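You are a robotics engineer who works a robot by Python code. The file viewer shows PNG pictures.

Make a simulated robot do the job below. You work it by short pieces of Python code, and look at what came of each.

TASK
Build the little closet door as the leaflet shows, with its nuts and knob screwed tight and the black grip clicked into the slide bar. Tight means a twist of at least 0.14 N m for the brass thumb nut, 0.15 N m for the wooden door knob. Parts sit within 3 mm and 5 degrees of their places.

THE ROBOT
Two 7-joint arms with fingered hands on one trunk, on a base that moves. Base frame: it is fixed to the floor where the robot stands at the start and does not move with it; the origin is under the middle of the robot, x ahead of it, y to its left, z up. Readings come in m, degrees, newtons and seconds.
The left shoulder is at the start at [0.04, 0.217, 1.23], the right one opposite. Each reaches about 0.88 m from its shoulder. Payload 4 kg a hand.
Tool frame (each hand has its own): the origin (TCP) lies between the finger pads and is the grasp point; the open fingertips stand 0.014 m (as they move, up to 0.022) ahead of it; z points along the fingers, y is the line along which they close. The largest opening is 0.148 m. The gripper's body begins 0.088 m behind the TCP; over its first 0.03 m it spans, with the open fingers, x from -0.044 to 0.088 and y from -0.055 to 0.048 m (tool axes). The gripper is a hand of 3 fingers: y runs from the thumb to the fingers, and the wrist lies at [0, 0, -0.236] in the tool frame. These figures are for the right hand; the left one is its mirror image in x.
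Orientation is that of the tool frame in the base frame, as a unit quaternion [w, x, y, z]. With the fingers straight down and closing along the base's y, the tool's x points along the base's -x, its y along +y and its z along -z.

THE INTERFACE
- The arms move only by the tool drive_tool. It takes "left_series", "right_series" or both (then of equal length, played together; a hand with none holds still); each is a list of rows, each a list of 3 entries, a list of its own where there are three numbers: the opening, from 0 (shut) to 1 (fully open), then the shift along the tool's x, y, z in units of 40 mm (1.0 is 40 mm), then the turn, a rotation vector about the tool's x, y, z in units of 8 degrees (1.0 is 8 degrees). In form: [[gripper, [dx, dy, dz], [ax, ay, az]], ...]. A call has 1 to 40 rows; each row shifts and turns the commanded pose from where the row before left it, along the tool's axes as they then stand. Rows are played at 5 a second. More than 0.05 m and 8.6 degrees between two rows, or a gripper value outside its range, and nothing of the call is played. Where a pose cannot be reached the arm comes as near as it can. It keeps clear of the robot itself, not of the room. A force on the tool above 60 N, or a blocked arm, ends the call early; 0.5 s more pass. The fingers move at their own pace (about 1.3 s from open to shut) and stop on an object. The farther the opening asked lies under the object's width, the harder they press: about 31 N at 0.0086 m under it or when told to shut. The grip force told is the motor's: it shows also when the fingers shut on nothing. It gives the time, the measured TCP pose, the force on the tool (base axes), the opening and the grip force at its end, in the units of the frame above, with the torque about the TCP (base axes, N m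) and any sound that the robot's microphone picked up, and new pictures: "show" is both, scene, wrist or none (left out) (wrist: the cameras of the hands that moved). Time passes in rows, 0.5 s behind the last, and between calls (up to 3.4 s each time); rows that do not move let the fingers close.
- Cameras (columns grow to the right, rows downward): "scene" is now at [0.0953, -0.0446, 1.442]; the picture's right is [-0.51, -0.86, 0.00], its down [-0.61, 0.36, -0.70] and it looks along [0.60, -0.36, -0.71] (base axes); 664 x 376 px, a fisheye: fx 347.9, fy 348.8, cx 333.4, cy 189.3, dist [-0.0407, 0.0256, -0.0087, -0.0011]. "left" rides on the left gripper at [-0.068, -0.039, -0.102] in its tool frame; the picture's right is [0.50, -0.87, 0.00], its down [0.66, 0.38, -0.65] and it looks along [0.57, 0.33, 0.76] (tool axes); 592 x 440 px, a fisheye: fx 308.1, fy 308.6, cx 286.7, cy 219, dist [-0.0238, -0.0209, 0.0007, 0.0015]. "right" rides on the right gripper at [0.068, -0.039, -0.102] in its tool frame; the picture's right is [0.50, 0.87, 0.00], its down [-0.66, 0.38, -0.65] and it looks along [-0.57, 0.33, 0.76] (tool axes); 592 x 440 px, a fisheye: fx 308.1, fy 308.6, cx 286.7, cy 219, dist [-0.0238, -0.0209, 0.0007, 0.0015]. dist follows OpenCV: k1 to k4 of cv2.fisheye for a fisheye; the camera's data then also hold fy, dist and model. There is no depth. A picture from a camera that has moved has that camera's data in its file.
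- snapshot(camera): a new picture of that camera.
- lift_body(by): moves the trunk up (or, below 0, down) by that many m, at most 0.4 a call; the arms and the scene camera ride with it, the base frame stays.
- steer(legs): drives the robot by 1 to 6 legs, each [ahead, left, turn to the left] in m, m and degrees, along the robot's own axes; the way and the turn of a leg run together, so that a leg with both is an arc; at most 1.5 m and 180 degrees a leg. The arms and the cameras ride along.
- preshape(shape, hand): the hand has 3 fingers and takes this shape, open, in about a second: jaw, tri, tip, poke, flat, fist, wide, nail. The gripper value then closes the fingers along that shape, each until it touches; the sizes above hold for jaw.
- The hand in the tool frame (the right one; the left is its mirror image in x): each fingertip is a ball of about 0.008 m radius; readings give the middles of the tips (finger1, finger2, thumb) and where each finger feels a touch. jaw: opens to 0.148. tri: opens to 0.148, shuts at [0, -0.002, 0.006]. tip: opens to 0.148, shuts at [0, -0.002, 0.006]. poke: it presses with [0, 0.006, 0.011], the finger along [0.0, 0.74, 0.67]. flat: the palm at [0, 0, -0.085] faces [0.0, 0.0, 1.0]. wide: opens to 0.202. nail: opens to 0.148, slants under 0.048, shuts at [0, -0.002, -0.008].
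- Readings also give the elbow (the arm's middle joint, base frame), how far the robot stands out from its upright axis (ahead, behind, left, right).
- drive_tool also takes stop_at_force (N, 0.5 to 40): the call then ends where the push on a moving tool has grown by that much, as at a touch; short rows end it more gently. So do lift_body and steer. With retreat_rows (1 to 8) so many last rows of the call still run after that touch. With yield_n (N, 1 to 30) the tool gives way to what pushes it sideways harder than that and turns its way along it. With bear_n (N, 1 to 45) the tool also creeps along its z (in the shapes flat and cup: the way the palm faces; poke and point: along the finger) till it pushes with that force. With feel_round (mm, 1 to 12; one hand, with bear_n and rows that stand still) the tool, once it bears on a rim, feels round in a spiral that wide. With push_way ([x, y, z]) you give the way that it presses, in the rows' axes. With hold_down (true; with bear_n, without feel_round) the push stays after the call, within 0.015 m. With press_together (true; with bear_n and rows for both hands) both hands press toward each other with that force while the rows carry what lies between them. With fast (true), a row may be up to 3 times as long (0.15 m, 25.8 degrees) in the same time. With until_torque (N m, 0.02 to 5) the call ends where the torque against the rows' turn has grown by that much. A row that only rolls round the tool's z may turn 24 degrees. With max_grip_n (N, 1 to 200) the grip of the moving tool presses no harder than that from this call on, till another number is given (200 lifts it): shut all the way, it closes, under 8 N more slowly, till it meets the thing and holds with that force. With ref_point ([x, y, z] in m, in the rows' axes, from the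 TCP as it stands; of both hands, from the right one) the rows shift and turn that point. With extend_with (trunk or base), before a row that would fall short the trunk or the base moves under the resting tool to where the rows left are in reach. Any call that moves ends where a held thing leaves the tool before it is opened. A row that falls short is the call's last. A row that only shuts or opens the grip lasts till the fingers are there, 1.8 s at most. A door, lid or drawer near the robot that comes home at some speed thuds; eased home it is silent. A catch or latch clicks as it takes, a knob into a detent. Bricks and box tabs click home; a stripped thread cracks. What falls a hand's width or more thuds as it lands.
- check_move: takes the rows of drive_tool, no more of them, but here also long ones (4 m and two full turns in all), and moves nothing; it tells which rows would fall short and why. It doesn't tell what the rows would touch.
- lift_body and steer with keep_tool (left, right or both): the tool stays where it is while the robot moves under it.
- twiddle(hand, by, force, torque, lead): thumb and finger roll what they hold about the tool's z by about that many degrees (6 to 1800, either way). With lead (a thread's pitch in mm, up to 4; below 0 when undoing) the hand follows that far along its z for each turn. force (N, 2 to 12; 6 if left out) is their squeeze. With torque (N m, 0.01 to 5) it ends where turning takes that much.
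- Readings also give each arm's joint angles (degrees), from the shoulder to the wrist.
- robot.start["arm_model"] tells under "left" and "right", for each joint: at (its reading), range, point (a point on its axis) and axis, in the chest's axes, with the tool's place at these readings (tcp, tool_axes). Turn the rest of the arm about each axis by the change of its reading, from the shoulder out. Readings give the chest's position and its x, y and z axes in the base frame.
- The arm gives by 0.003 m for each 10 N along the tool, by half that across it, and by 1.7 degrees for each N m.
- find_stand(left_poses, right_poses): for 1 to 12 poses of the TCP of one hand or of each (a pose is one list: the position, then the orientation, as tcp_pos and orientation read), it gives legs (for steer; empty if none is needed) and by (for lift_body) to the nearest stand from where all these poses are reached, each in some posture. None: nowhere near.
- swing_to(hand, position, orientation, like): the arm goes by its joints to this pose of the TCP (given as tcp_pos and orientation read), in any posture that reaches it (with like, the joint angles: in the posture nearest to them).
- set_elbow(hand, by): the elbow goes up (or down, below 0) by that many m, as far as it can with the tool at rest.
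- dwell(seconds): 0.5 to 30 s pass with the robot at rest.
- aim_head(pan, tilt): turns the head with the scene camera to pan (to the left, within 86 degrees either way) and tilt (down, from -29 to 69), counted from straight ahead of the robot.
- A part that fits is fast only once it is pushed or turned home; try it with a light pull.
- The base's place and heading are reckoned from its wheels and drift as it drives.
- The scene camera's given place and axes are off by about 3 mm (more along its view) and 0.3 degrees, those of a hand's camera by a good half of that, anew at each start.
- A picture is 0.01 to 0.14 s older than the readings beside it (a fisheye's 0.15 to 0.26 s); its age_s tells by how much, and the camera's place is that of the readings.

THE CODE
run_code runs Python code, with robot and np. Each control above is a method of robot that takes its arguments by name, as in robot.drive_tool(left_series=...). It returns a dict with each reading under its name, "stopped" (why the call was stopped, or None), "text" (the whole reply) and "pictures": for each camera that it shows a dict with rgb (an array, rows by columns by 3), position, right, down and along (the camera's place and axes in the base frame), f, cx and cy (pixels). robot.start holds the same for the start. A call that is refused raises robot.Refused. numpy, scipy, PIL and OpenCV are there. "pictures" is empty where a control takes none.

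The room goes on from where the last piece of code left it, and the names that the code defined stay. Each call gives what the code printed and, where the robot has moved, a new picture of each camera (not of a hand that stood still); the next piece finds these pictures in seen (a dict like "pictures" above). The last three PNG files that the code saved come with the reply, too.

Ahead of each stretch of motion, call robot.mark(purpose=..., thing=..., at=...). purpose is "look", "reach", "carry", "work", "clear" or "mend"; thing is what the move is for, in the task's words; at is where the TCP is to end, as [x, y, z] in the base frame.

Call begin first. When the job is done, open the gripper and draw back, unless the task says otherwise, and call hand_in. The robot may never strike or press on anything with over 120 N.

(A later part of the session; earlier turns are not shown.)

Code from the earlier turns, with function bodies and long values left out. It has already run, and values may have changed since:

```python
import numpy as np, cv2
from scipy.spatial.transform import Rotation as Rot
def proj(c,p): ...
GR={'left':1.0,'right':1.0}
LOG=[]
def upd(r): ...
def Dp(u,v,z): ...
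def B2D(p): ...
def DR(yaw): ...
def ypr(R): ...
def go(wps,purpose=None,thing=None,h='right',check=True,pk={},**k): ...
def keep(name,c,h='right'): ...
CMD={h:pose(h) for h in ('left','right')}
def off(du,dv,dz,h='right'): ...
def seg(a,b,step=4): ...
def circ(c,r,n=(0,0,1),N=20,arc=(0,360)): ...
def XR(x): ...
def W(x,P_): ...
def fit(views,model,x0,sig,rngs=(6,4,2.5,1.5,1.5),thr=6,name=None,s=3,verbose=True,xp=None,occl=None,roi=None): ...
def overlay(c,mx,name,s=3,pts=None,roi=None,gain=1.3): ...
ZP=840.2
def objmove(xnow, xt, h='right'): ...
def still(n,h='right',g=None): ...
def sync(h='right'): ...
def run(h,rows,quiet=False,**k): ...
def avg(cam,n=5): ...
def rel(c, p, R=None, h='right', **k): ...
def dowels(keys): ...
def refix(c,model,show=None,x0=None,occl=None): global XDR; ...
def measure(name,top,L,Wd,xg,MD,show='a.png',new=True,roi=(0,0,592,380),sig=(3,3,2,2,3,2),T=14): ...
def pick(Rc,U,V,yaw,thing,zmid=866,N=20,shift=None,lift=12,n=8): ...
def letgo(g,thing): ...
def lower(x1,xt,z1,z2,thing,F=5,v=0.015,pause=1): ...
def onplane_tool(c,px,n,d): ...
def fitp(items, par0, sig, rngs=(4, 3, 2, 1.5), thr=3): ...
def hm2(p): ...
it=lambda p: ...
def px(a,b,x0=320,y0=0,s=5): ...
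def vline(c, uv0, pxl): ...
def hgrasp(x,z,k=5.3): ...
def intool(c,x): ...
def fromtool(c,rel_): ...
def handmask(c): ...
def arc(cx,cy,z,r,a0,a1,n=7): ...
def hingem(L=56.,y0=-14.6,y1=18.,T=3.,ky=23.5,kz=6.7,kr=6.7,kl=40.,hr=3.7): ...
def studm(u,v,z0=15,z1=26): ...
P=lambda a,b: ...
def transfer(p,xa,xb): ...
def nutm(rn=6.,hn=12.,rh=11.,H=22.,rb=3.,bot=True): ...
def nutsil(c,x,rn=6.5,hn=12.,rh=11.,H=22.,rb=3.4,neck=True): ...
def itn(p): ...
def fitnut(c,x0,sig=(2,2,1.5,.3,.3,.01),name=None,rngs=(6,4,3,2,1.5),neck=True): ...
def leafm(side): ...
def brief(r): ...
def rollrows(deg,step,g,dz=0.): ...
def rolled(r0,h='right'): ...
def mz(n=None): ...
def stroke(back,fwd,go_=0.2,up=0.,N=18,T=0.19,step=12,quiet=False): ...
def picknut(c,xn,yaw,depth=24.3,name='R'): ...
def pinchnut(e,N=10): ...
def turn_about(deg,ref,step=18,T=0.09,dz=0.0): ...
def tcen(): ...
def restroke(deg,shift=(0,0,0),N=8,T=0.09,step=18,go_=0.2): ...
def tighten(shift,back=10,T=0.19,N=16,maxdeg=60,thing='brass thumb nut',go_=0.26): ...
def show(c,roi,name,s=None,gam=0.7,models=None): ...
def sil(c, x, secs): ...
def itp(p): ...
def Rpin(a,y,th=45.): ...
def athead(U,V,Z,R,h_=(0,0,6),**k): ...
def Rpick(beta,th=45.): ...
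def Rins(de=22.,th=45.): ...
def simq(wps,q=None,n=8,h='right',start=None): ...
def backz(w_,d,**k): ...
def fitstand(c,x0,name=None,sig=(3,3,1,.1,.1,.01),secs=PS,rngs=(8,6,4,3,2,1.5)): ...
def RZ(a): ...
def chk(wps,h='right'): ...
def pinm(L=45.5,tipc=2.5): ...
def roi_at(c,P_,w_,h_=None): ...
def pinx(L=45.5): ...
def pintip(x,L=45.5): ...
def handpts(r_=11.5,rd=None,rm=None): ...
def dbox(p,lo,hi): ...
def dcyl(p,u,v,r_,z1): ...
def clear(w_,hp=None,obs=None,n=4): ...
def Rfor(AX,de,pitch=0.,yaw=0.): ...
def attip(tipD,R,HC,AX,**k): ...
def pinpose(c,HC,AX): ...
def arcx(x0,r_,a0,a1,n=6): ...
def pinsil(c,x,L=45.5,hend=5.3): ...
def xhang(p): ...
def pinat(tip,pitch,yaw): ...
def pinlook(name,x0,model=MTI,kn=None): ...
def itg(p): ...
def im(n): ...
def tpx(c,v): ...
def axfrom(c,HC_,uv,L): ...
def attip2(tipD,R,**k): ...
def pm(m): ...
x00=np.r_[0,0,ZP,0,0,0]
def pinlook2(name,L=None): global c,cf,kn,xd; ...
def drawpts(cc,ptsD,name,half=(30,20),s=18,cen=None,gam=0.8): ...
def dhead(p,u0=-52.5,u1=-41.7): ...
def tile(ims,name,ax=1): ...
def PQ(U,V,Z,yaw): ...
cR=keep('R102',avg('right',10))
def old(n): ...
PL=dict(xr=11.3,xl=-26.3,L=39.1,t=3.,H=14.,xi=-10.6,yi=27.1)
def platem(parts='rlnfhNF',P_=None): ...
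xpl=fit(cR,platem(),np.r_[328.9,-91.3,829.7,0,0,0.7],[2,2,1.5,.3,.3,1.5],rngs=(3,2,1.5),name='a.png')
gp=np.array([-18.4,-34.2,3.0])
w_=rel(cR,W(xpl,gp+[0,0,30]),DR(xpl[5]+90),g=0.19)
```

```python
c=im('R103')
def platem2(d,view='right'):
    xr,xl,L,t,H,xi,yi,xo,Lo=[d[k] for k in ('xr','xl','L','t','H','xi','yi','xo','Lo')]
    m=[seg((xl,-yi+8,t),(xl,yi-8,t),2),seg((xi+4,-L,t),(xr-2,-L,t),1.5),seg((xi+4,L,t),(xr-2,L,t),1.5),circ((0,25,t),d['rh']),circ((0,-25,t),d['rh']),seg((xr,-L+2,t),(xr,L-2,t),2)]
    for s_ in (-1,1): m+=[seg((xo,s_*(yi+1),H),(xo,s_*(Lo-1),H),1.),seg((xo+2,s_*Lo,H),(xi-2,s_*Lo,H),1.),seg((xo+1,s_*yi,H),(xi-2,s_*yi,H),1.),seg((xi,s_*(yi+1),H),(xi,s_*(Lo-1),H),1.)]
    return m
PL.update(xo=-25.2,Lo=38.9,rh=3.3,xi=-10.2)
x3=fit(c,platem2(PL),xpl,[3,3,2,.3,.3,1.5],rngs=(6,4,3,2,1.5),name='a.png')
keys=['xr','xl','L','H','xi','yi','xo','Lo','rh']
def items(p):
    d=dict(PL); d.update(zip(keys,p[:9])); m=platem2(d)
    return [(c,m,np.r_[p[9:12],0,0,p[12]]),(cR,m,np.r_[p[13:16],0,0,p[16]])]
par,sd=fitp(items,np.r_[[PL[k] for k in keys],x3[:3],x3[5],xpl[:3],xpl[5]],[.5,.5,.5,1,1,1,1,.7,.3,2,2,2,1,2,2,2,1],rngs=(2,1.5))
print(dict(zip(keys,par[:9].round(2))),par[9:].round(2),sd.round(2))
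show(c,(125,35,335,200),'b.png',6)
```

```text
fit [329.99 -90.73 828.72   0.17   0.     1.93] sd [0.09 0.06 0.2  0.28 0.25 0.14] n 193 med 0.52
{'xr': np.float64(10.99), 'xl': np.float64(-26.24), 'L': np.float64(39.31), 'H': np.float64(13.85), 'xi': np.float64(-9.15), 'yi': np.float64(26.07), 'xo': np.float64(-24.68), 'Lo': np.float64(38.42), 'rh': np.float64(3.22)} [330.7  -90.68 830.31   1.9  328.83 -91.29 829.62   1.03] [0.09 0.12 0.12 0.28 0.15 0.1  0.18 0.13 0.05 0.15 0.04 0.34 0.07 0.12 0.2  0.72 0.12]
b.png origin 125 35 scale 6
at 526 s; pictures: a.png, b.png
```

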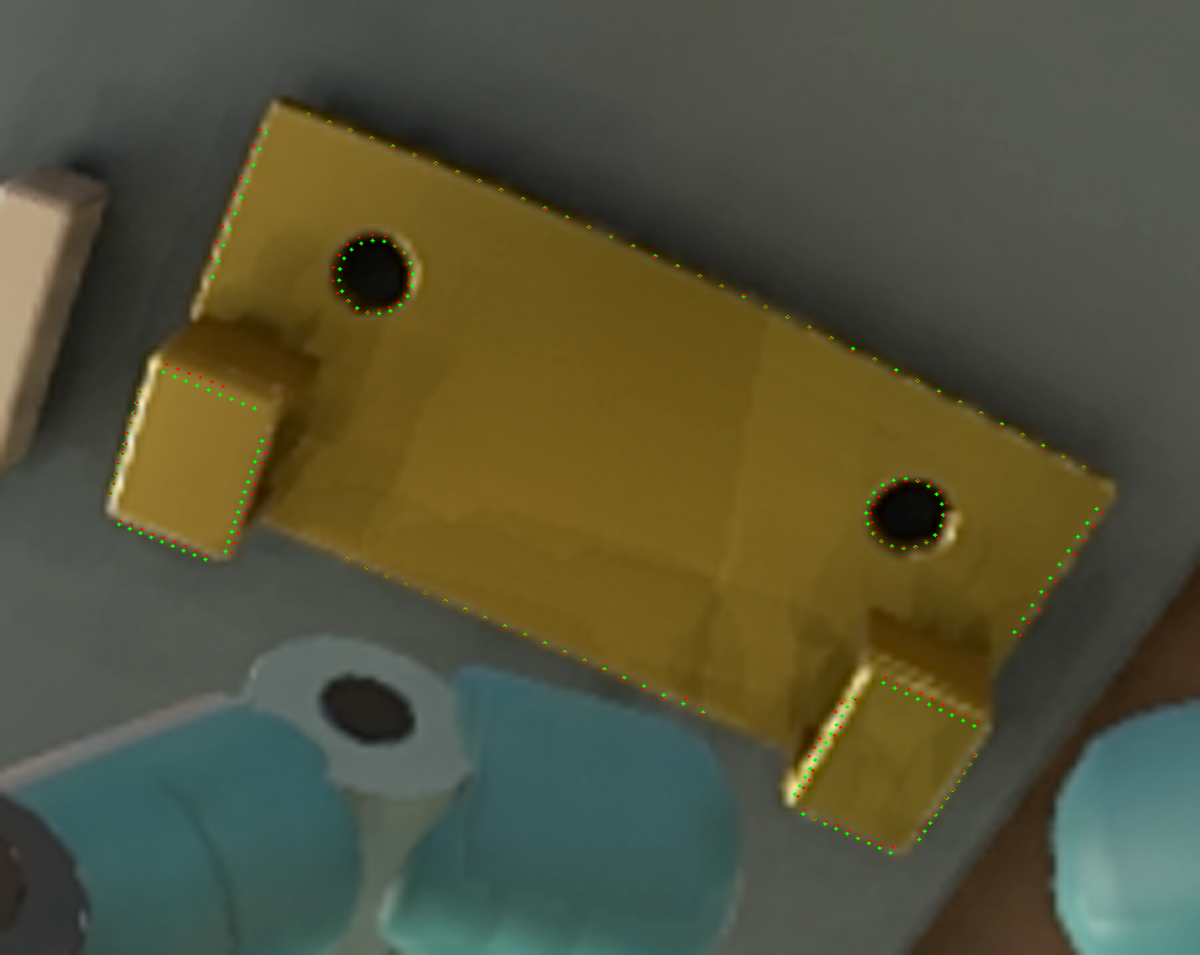

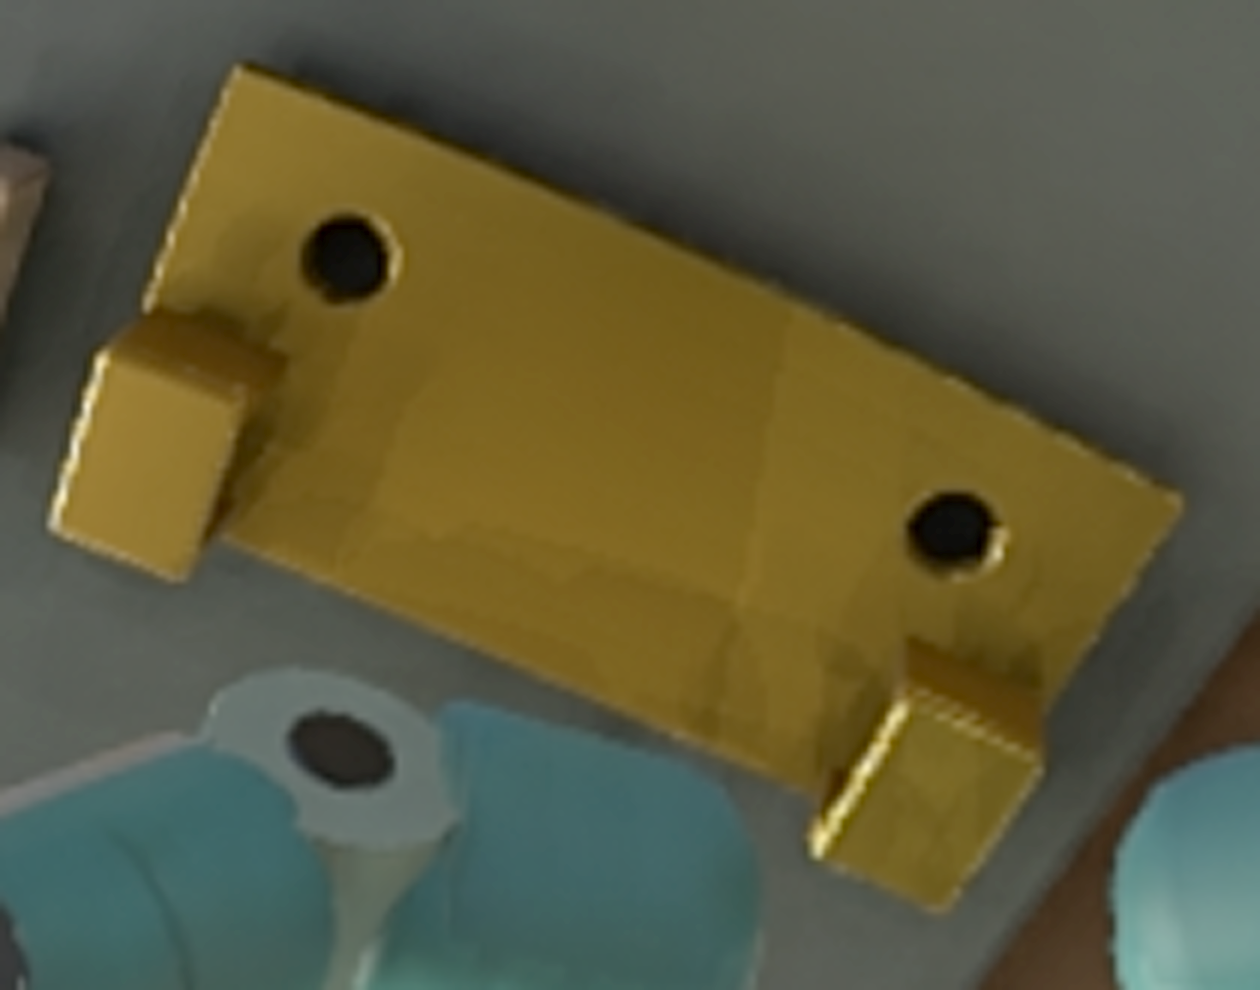

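```python
PL.update(zip(keys,par[:9])); MP=platem2(PL); x3=np.r_[par[9:12],0,0,par[12]]
gp=np.array([-16.9,-33.7,3.0]); Rg=DR(x3[5]+90)
r=go([rel(c,W(x3,gp+[0,0,14]),Rg,v=0.04),rel(c,W(x3,gp+[0,0,-2.5]),Rg,v=0.015)],'reach','latch plate',pk=dict(blend=0.004,still=1),stop_at_force=2.5)
c=keep('R104',avg('right',8))
MP2=[MP[i] for i in (1,2,3,4,5,10,11,12,13)]
x4=fit(c,MP2,x3,[2,2,2,.3,.3,1],rngs=(5,4,3,2,1.5),name='a.png'); e=intool(c,x4); print(e[0]+e[1]@gp)
```

```text
right t=528.5 D=[ 316.3 -125.   834.8] yaw=91.82 lean=[ 0.02 -0.16] gap=27.9 gf=0.0 Fuvz=[-0.3 -0.6  0.7] Muvz=[-0.01  0.01 -0.02] q=[80, 51, -127, 122, -142, 67, 63] elz=1.24
   tips [[18.4, 12.1, -8.1], [-19.1, 10.9, -7.5], [0.1, -21.7, -7.5]]
  STOPPED: stopped in row 9 (right hand): the force on the tool changed by as much as was asked; the commanded pose now lies on the row's line, as far along as the tool got
  | right_touch: [[0.0158, 0.0051, -0.0013], -, [-0.0004, -0.0221, -0.0009]]
  | stopped in row 9 (right hand): the force on the tool changed by as much as was asked; the commanded pose now lies on the row's line, as far along as the tool got
fit [329.22 -91.19 830.93  -0.01  -0.02   1.36] sd [0.09 0.05 0.15 0.25 0.26 0.15] n 118 med 0.15
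[-0.9888  0.3277  0.2796]
at 528 s; pictures: scene, right, a.png
```

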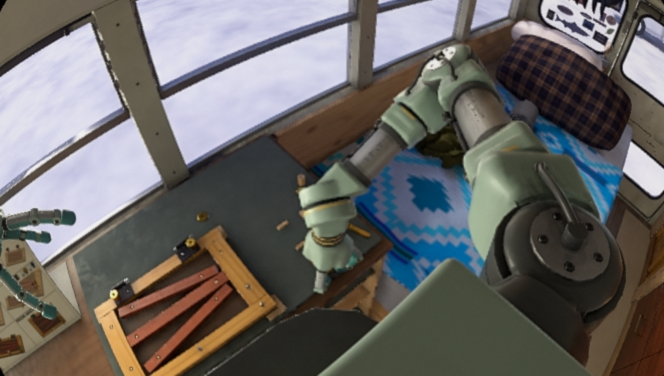

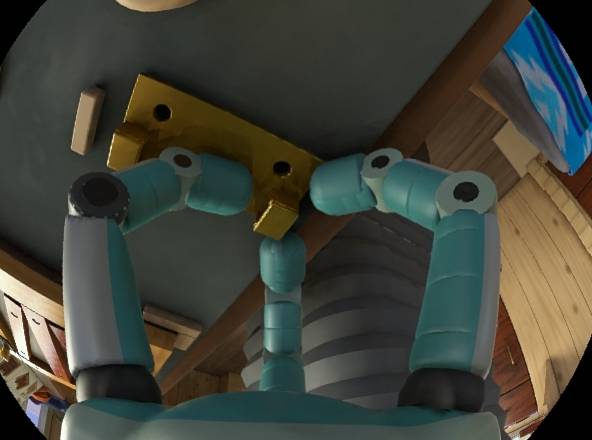

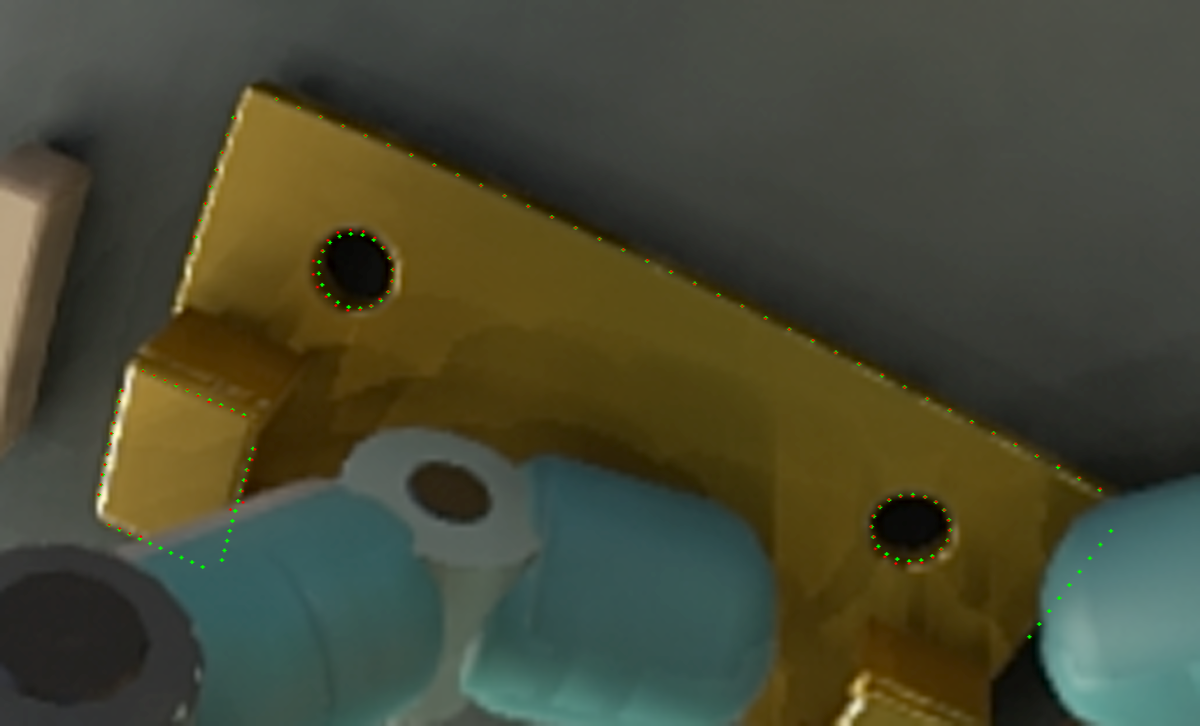

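```python
sync('right')
rows=[[GR['right'],[-1.0/40,0.3/40,-0.9/40],[0,0,0]]]+still(5,g=0.0)
r=run('right',rows,max_grip_n=14)
c=keep('R105',avg('right',8))
MP3=[MP[i] for i in (2,3,4,5,10,13)]
x5=fit(c,MP3,x4,[2,2,2,1,1,3],rngs=(5,4,3,2,1.5),name='a.png'); e5=intool(c,x5); print(e5[0]+e5[1]@gp); show(c,(220,120,350,260),'b.png',8)
```

```text
right t=530.0 D=[ 315.6 -124.3  834.4] yaw=91.82 lean=[ 0.05 -0.32] gap=13.6 gf=9.7 Fuvz=[-0.1  0.7 -0.3] Muvz=[-0.03 -0.01  0.02] q=[79, 51, -127, 122, -142, 67, 63] elz=1.24
   tips [[11.7, 6.9, -8.2], [-12.1, 7.1, -8.8], [0.0, -14.5, -9.9]]
  | right_mean force: [-0.14, -0.08, 0.36]
  | right_touch: [[0.0082, 0.003, -0.0075], [-0.0082, 0.0027, -0.0066], [0.0, -0.0101, -0.0087]]
fit [331.37 -89.12 830.94  -0.57  -1.12   1.48] sd [0.11 0.07 0.21 0.52 0.44 0.27] n 106 med 0.16
[ 1.7246 -1.6408  0.0842]
b.png origin 220 120 scale 8
at 530 s; pictures: scene, right, a.png, b.png
```

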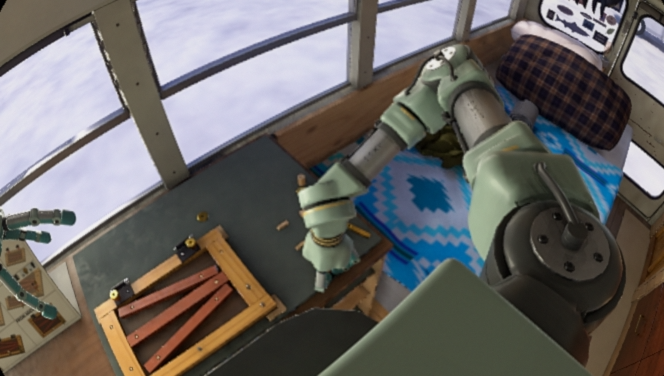

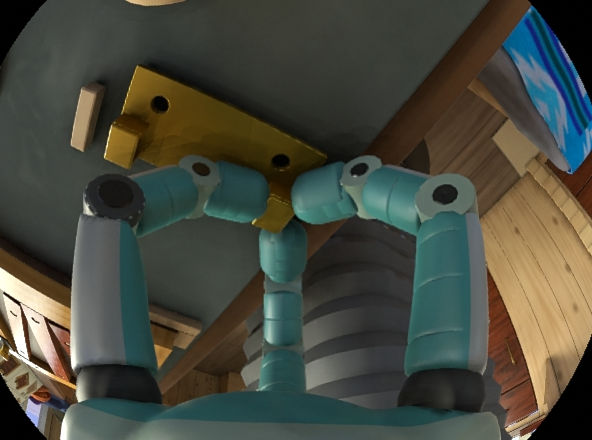

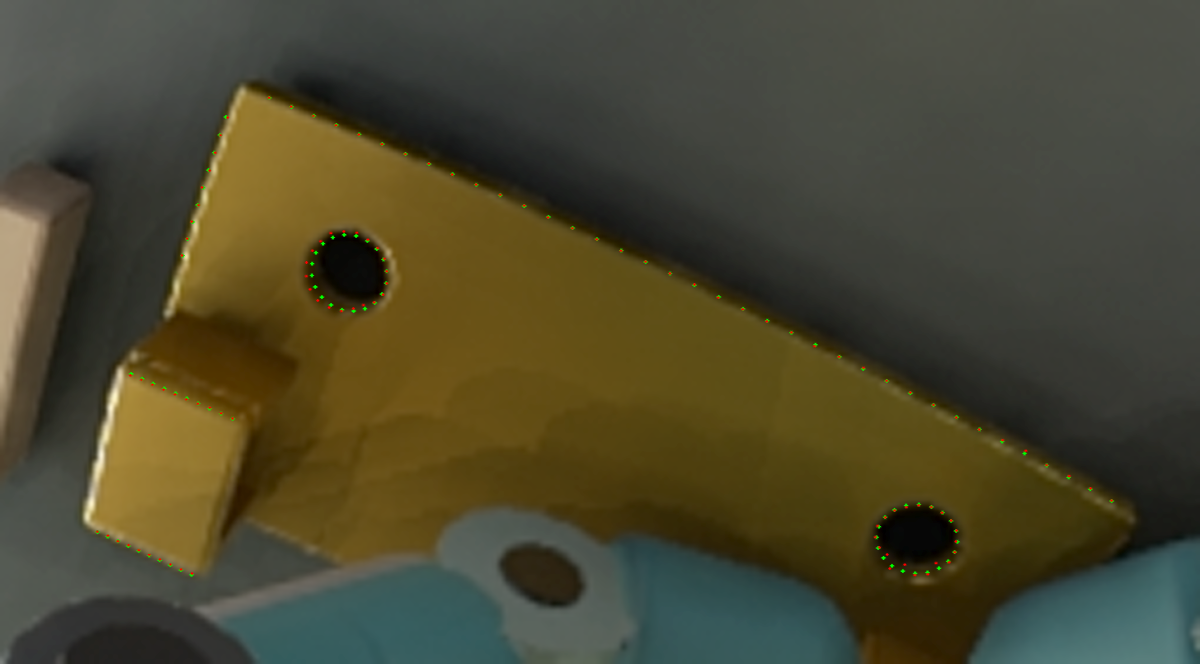

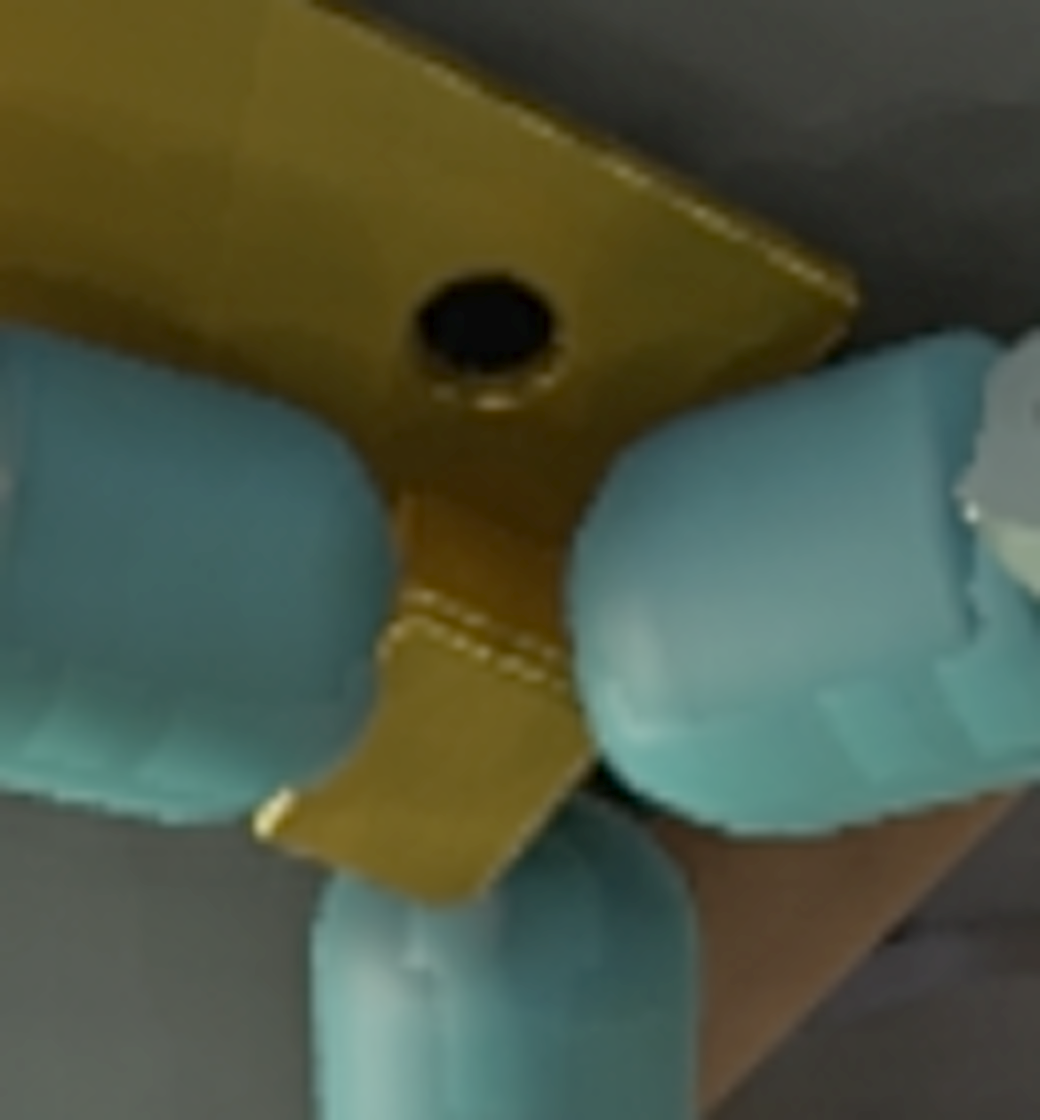

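```python
r=go([dict(p=off(0,0,14),R=CMD['right'][1])],'carry','latch plate',pk=dict(v=0.02,still=2))
c=keep('R106',avg('right',8))
x6=fit(c,MP3,fromtool(c,e5),[1,1,1,5,3,3],rngs=(10,8,6,4,3,2,1.5),name='a.png'); e6=intool(c,x6); print(e6[0]+e6[1]@gp)
```

```text
right t=531.4 D=[ 315.3 -125.   848.6] yaw=91.82 lean=[ 0.05 -0.32] gap=13.3 gf=13.6 Fuvz=[ 0.5 -0.1 -1.7] Muvz=[-0.03  0.   -0.02] q=[81, 52, -127, 124, -141, 69, 62] elz=1.25
   tips [[11.2, 5.8, -9.4], [-12.1, 7.1, -8.8], [0.0, -14.5, -9.9]]
  | right_mean force: [0.26, -0.13, -0.59]
  | right_touch: [[0.0072, 0.0032, -0.0065], [-0.0089, 0.0022, -0.0057], [-0.0003, -0.0103, -0.0095]]
fit [333.61 -88.37 845.44   0.71  -1.91  -0.42] sd [0.13 0.08 0.22 0.57 0.5  0.31] n 106 med 0.15
[ 1.3441 -1.8492  1.6937]
at 531 s; pictures: scene, right, a.png
```

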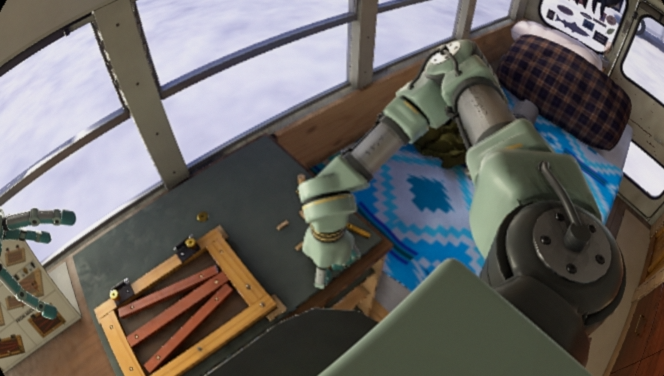

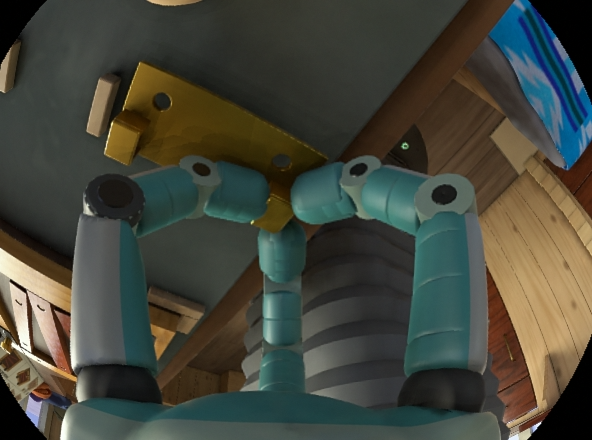

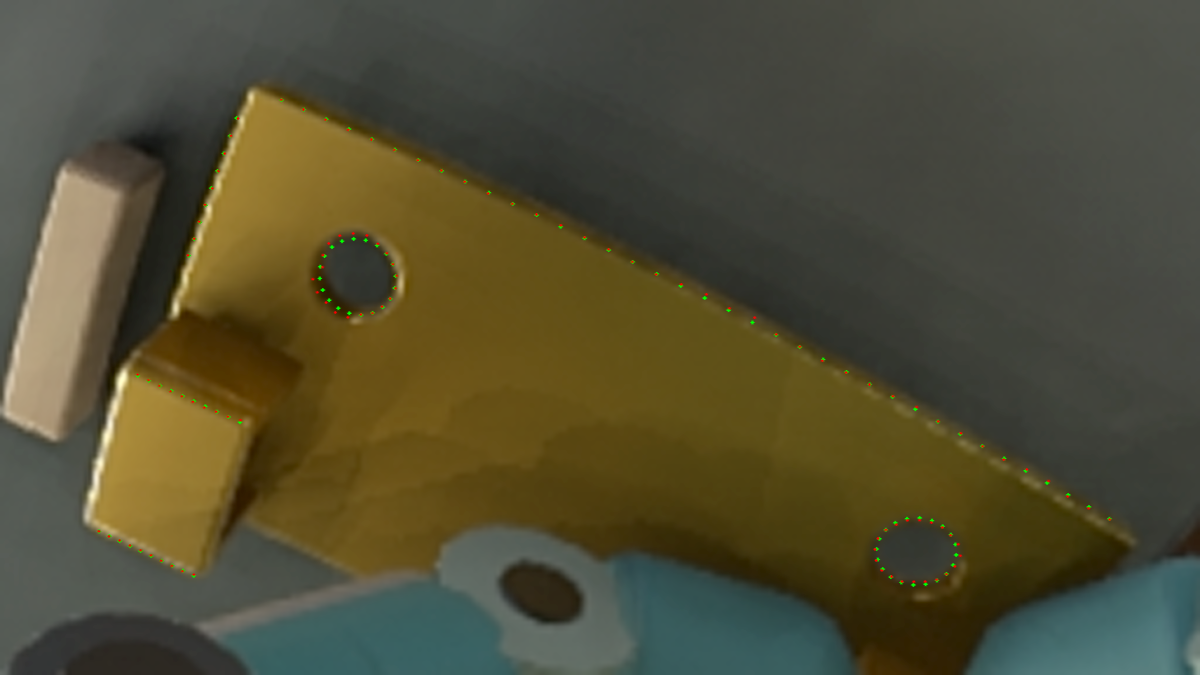

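```python
wa=objmove(x6,np.r_[325,-88,885,x6[3],x6[4],x6[5]]); wb_=objmove(x6,np.r_[156,-80,893,0,0,0])
r=go([wa,wb_],'carry','latch plate',pk=dict(v=0.12,blend=0.035,still=2))
c=keep('R107',avg('right',10))
x7=fit(c,MP3,fromtool(c,e6),[1,1,1,1.5,1.5,2],rngs=(5,4,3,2,1.5),name='a.png'); e7=intool(c,x7); print(e7[0]+e7[1]@gp)
MLT=[seg((180,-115,14),(180,40,14),3),seg((170,-120,14),(178,-120,14),1),circ((157.5,55,14),2.6)]+studm(157.5,-55)+studm(157.5,-105)
overlay(c,[(MLT,x00)],'b.png',roi=(60,30,400,220))
```

```text
right t=534.8 D=[ 140.1 -116.3  898.5] yaw=92.56 lean=[-2.03 -0.63] gap=13.3 gf=13.9 Fuvz=[ 0.   0.3 -1.6] Muvz=[-0.02 -0.01 -0.05] q=[82, 27, -116, 124, -137, 81, 78] elz=1.24
   tips [[11.3, 5.9, -8.2], [-12.0, 6.3, -9.2], [0.0, -14.5, -9.9]]
  | right_mean force: [-0.08, 0.2, -0.94]
  | right_touch: [[0.0071, 0.0022, -0.0064], [-0.0093, 0.0024, -0.0062], [0.0009, -0.0102, -0.0088]]
fit [157.79 -80.25 894.29   0.12   1.89  -0.48] sd [0.15 0.09 0.22 0.6  0.66 0.29] n 103 med 0.16
[ 1.6566 -2.3549  0.9198]
at 535 s; pictures: scene, right, a.png, b.png
```

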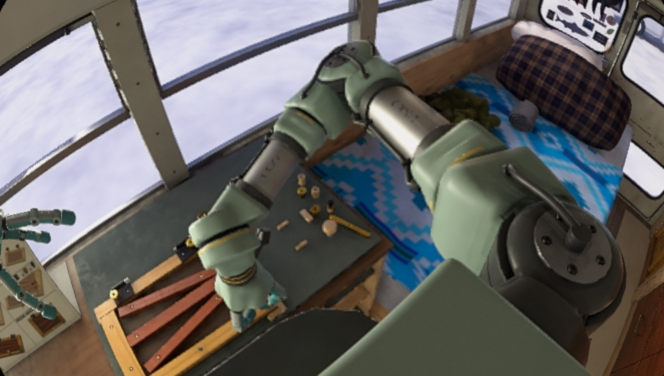

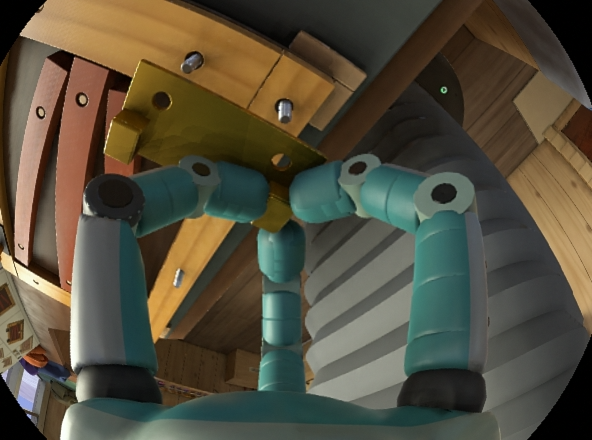

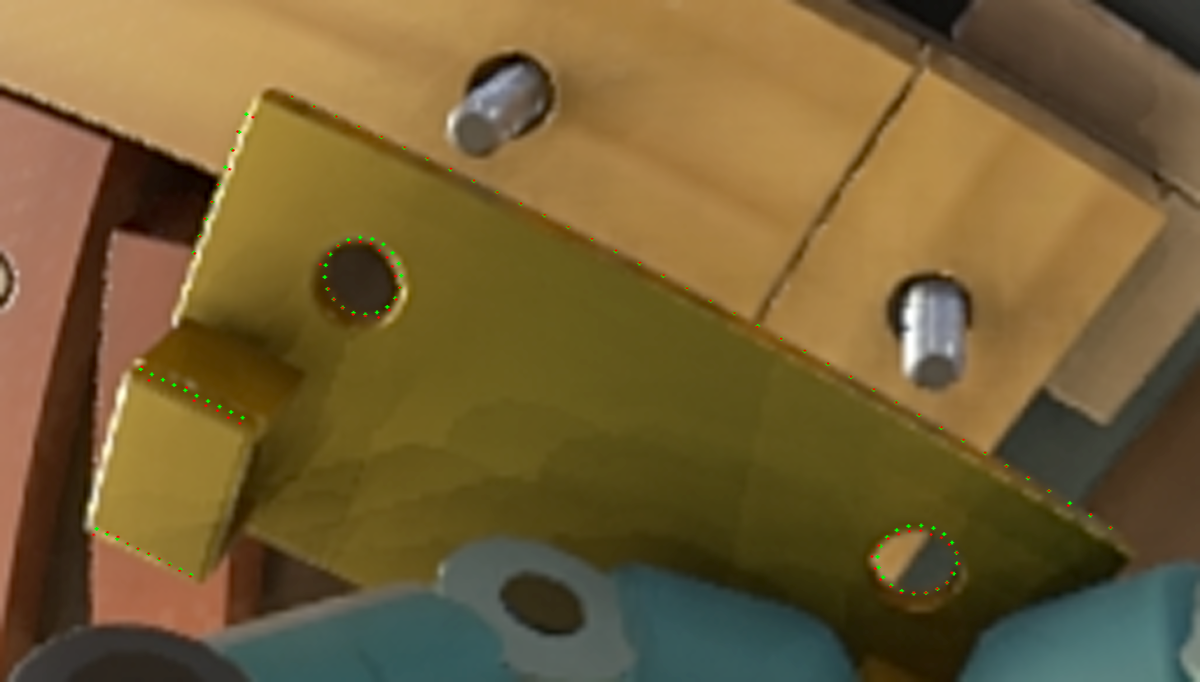

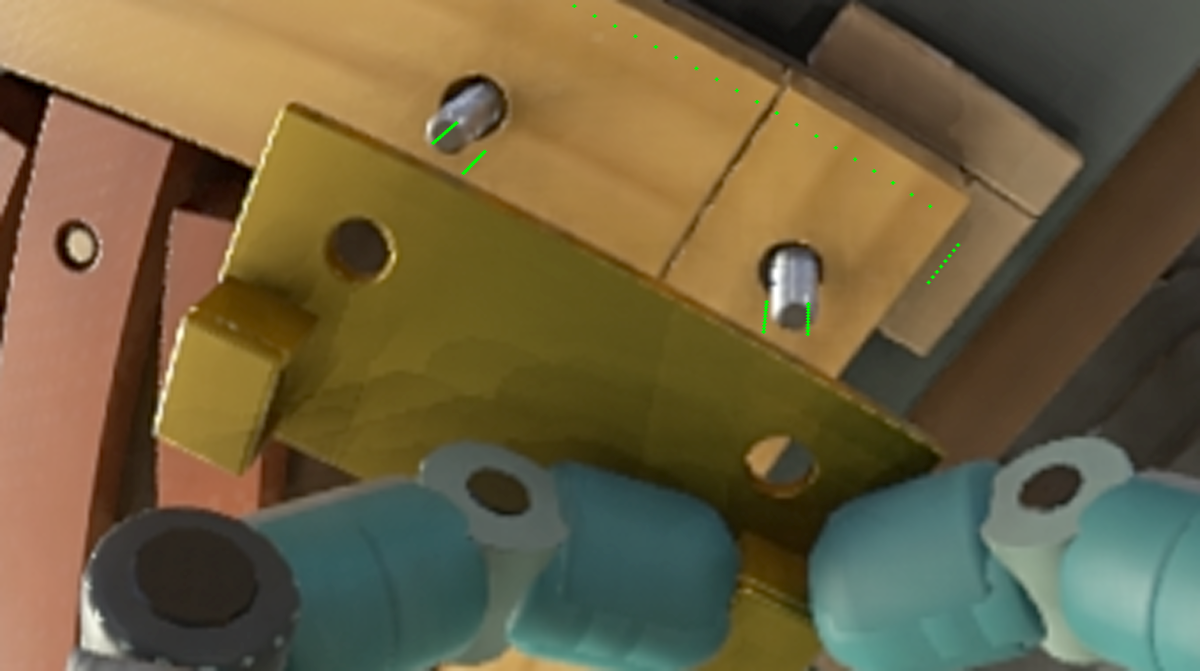

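```python
def platesil(c,x,rh=3.3):
    d=PL; e=XR(x).T@(B2D(c['position'])-np.array(x[:3],float)); m=[]
    for s_ in (-25,25):
        az=np.degrees(np.arctan2(e[1]-s_,e[0])); m+=arc(0,s_,2.5,rh,az-65,az+65,6)+arc(0,s_,0.3,rh,az+115,az+245,6)
    m+=[seg((d['xr'],-d['L']+6,0.2),(d['xr'],d['L']-2,0.2),2),seg((d['xi']+2,d['L'],2.8),(d['xr']-1,d['L'],2.8),1.),seg((d['xo']+1,d['Lo'],d['H']),(d['xi']-1,d['Lo'],d['H']),1.),seg((d['xo'],d['yi']+1,d['H']),(d['xo'],d['Lo']-1,d['H']),1.)]
    return m
x7=fit(c,platesil(c,x7),x7,[1,1,1,1.5,1.5,2],rngs=(3,2,1.5),name='a.png'); e7=intool(c,x7); print(e7[0]+e7[1]@gp)
MLT=[seg((180,-115,14),(180,-40,14),3),seg((160,-120,14),(178,-120,14),1.5),seg((160,-90,14),(178,-90,14),2),circ((110,0,14),2.6),circ((88.3,32.8,14),2.6)]+studm(157.5,-55,17,26)+studm(157.5,-105,17,26)+[circ((157.5,-55,27.4),2.1),circ((157.5,-105,27.4),2.1)]
xd=fit(c,MLT,np.r_[4.5,1.5,ZP,0,0,0],[3,3,2,.3,.3,1],rngs=(4,3,2,1.5),name='b.png')
print(B2D(W(xd,np.array([157.5,-80,14]))))
```

```text
fit [157.04 -80.08 894.74  -1.62   0.39   0.21] sd [0.13 0.09 0.23 0.7  0.63 0.33] n 123 med 0.31
[ 1.191  -2.44   -0.1016]
fit [  3.36   1.62 839.9    0.28  -0.1   -0.08] sd [0.13 0.2  0.43 0.17 0.22 0.07] n 161 med 0.39
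[160.7265 -78.6713 853.783 ]
at 535 s; pictures: a.png, b.png
```

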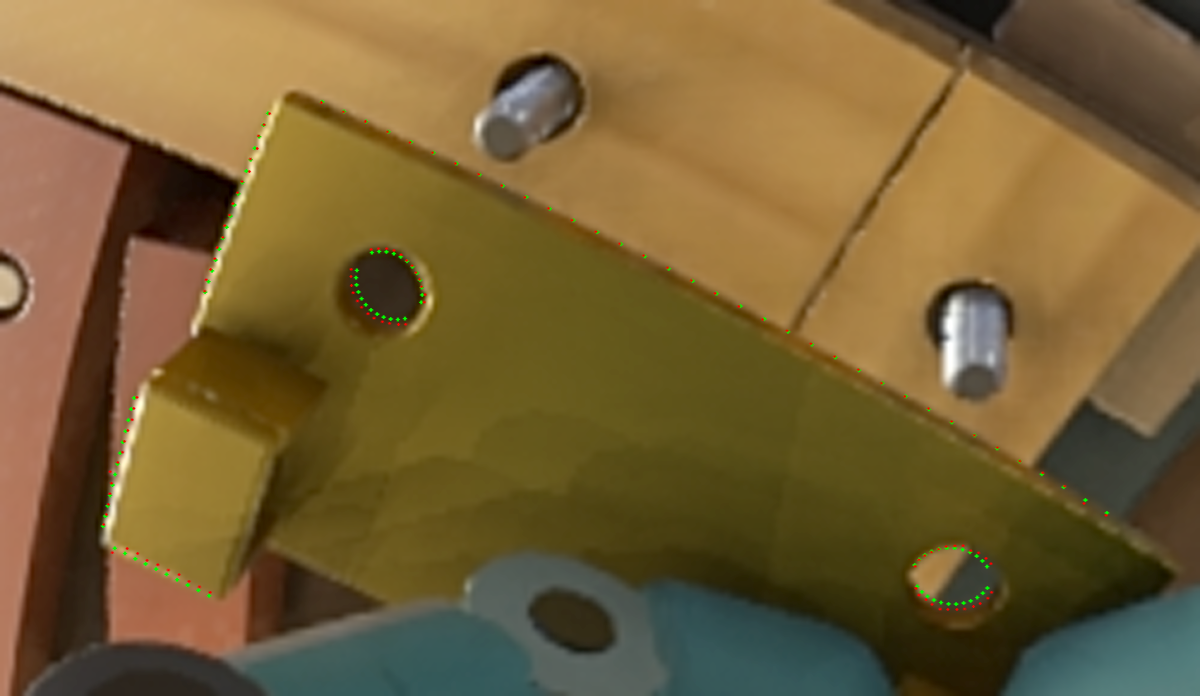

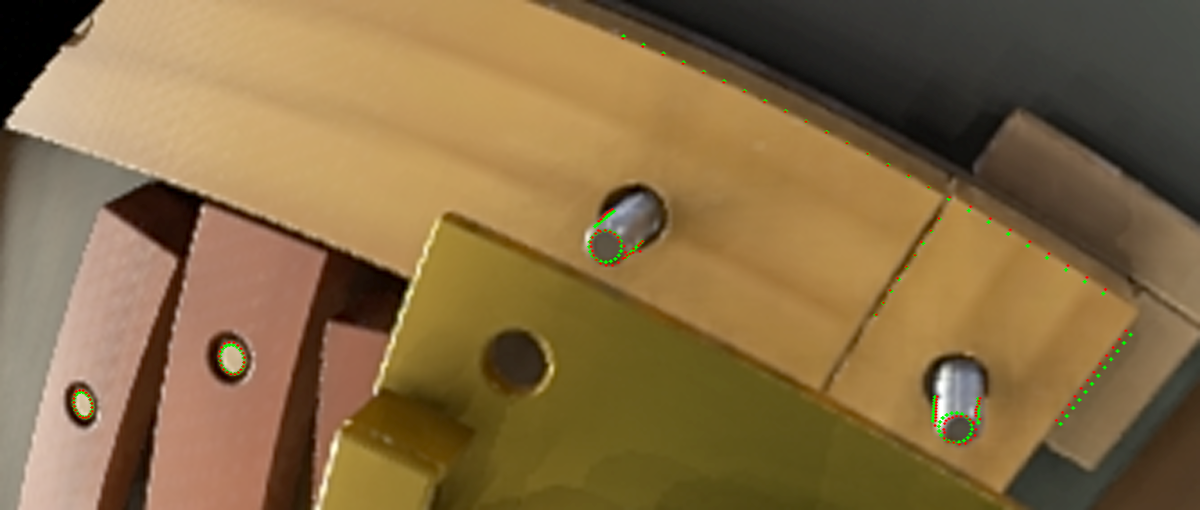

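```python
x7=fit(c,platesil(c,x7,3.6),x7,[1,1,1,1.5,1.5,2],rngs=(2,1.5),name='a.png'); e7=intool(c,x7); print(e7[0]+e7[1]@gp)
MLT=[seg((180,-115,14),(180,-40,14),5),circ((110,0,14),2.6),circ((88.3,32.8,14),2.6)]+studm(157.5,-55,17,26)+studm(157.5,-105,17,26)+[circ((157.5,-55,27.4),2.1),circ((157.5,-105,27.4),2.1)]
xd=fit(c,MLT,xd,[3,3,2,.3,.3,1],rngs=(2,1.5),name='b.png')
for v_ in (-55,-105): print('stud',B2D(W(xd,np.array([157.5,v_,27.4]))).round(2),'hole',B2D(W(x7,np.array([0,v_+80,0]))).round(2))
xs_=fit(c,studm(0,25,17,26)+studm(0,-25,17,26)+[circ((0,25,27.4),2.1),circ((0,-25,27.4),2.1)],np.r_[160.7,-78.6,839.9,0,0,0],[2,2,1.5,.1,.1,1],rngs=(2,1.5))
```

```text
fit [157.27 -80.18 895.33  -1.84   0.47   0.42] sd [0.11 0.08 0.18 0.53 0.55 0.27] n 123 med 0.15
[ 1.514  -2.2672 -0.8552]
fit [  3.72   1.54 840.04   0.18  -0.25  -0.14] sd [0.13 0.2  0.45 0.18 0.22 0.07] n 130 med 0.27
stud [160.97 -53.93 867.95] hole [157.08 -55.2  894.53]
stud [ 160.85 -103.93  867.79] hole [ 157.46 -105.17  896.14]
fit [161.09 -78.88 840.89   0.02   0.    -0.09] sd [0.13 0.07 0.32 0.1  0.1  0.18] n 76 med 0.35
at 535 s; pictures: a.png, b.png
```

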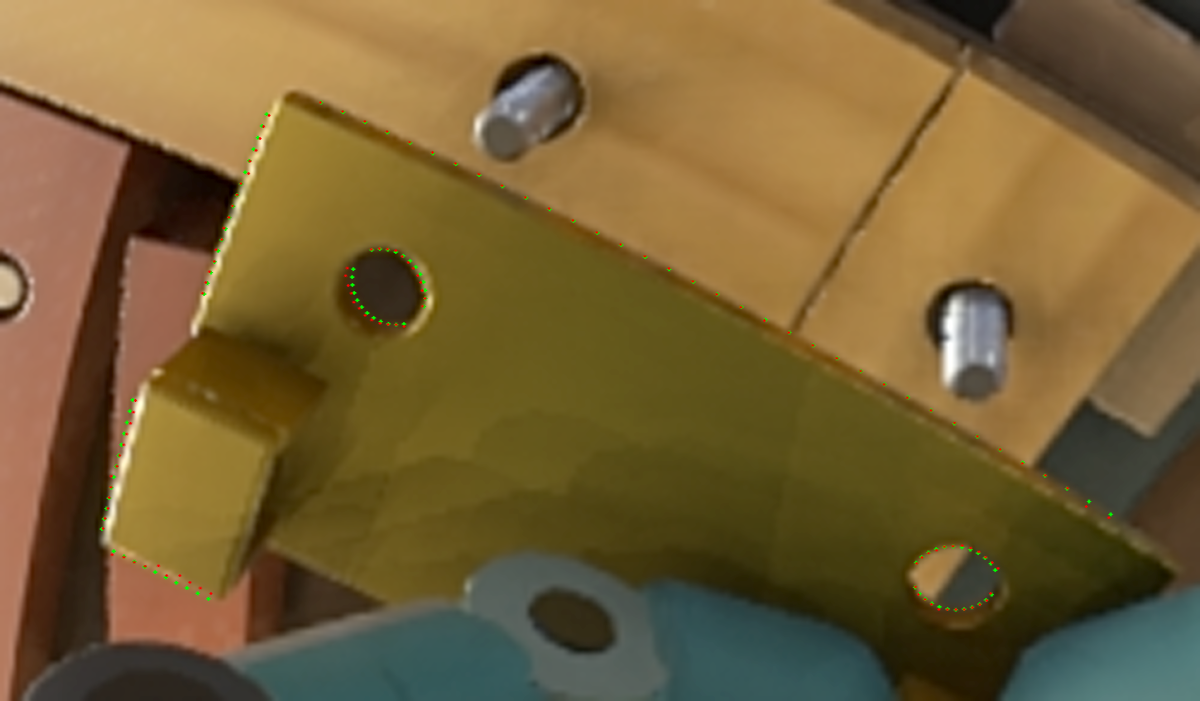

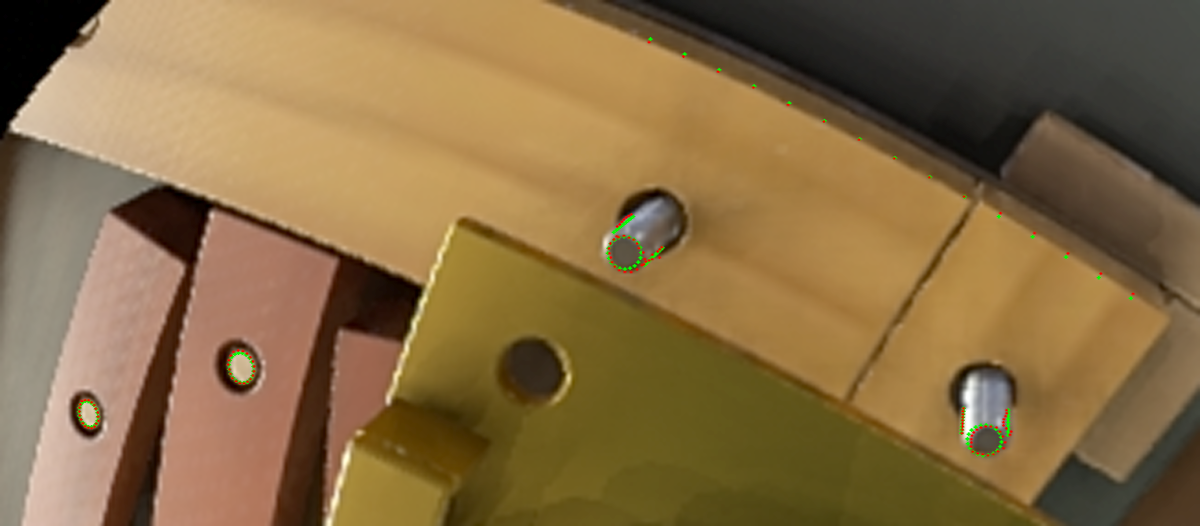

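```python
xt=np.r_[160.95,-78.9,870.3,-0.8,0.2,-0.1]
r=go([objmove(x7,xt)],'carry','latch plate',pk=dict(v=0.03,still=2),stop_at_force=3)
c=keep('R108',avg('right',10))
x8=fit(c,platesil(c,fromtool(c,e7),3.6)[12*2:],fromtool(c,e7),[.3,.3,.3,.5,.5,.5],rngs=(2,1.5))
MLT2=[seg((180,-115,14),(180,-20,14),4),seg((176,-90,14),(179,-90,14),1),circ((110,0,14),2.6),circ((88.3,32.8,14),2.6)]
overlay(c,[(MLT,xd),(platesil(c,x8,3.6),x8)],'a.png',roi=(60,30,400,220)); 
tile([cv2.resize(c['rgb'][int(v)-18:int(v)+18,int(u)-18:int(u)+18],None,fx=16,fy=16,interpolation=cv2.INTER_CUBIC) for u,v in proj(c,W(x8,np.array([[0,25,1.5],[0,-25,1.5]])))],'b.png')
```

```text
right t=536.8 D=[ 142.3 -115.2  872. ] yaw=91.99 lean=[-1.74  0.16] gap=13.3 gf=13.8 Fuvz=[-0.4  0.8 -0.9] Muvz=[-0.02 -0.01  0.01] q=[79, 26, -117, 122, -140, 80, 78] elz=1.22
   tips [[11.3, 5.9, -8.2], [-12.0, 6.3, -9.2], [0.0, -14.5, -9.9]]
  | right_mean force: [0.15, -0.07, -1.05]
  | right_touch: [[0.0069, 0.0033, -0.0075], [-0.0091, 0.0015, -0.0062], [-0.0001, -0.0096, -0.0094]]
fit [160.46 -78.77 870.24  -1.03   0.09  -0.09] sd [0.13 0.11 0.23 0.4  0.4  0.22] n 74 med 0.22
at 537 s; pictures: scene, right, a.png, b.png
```

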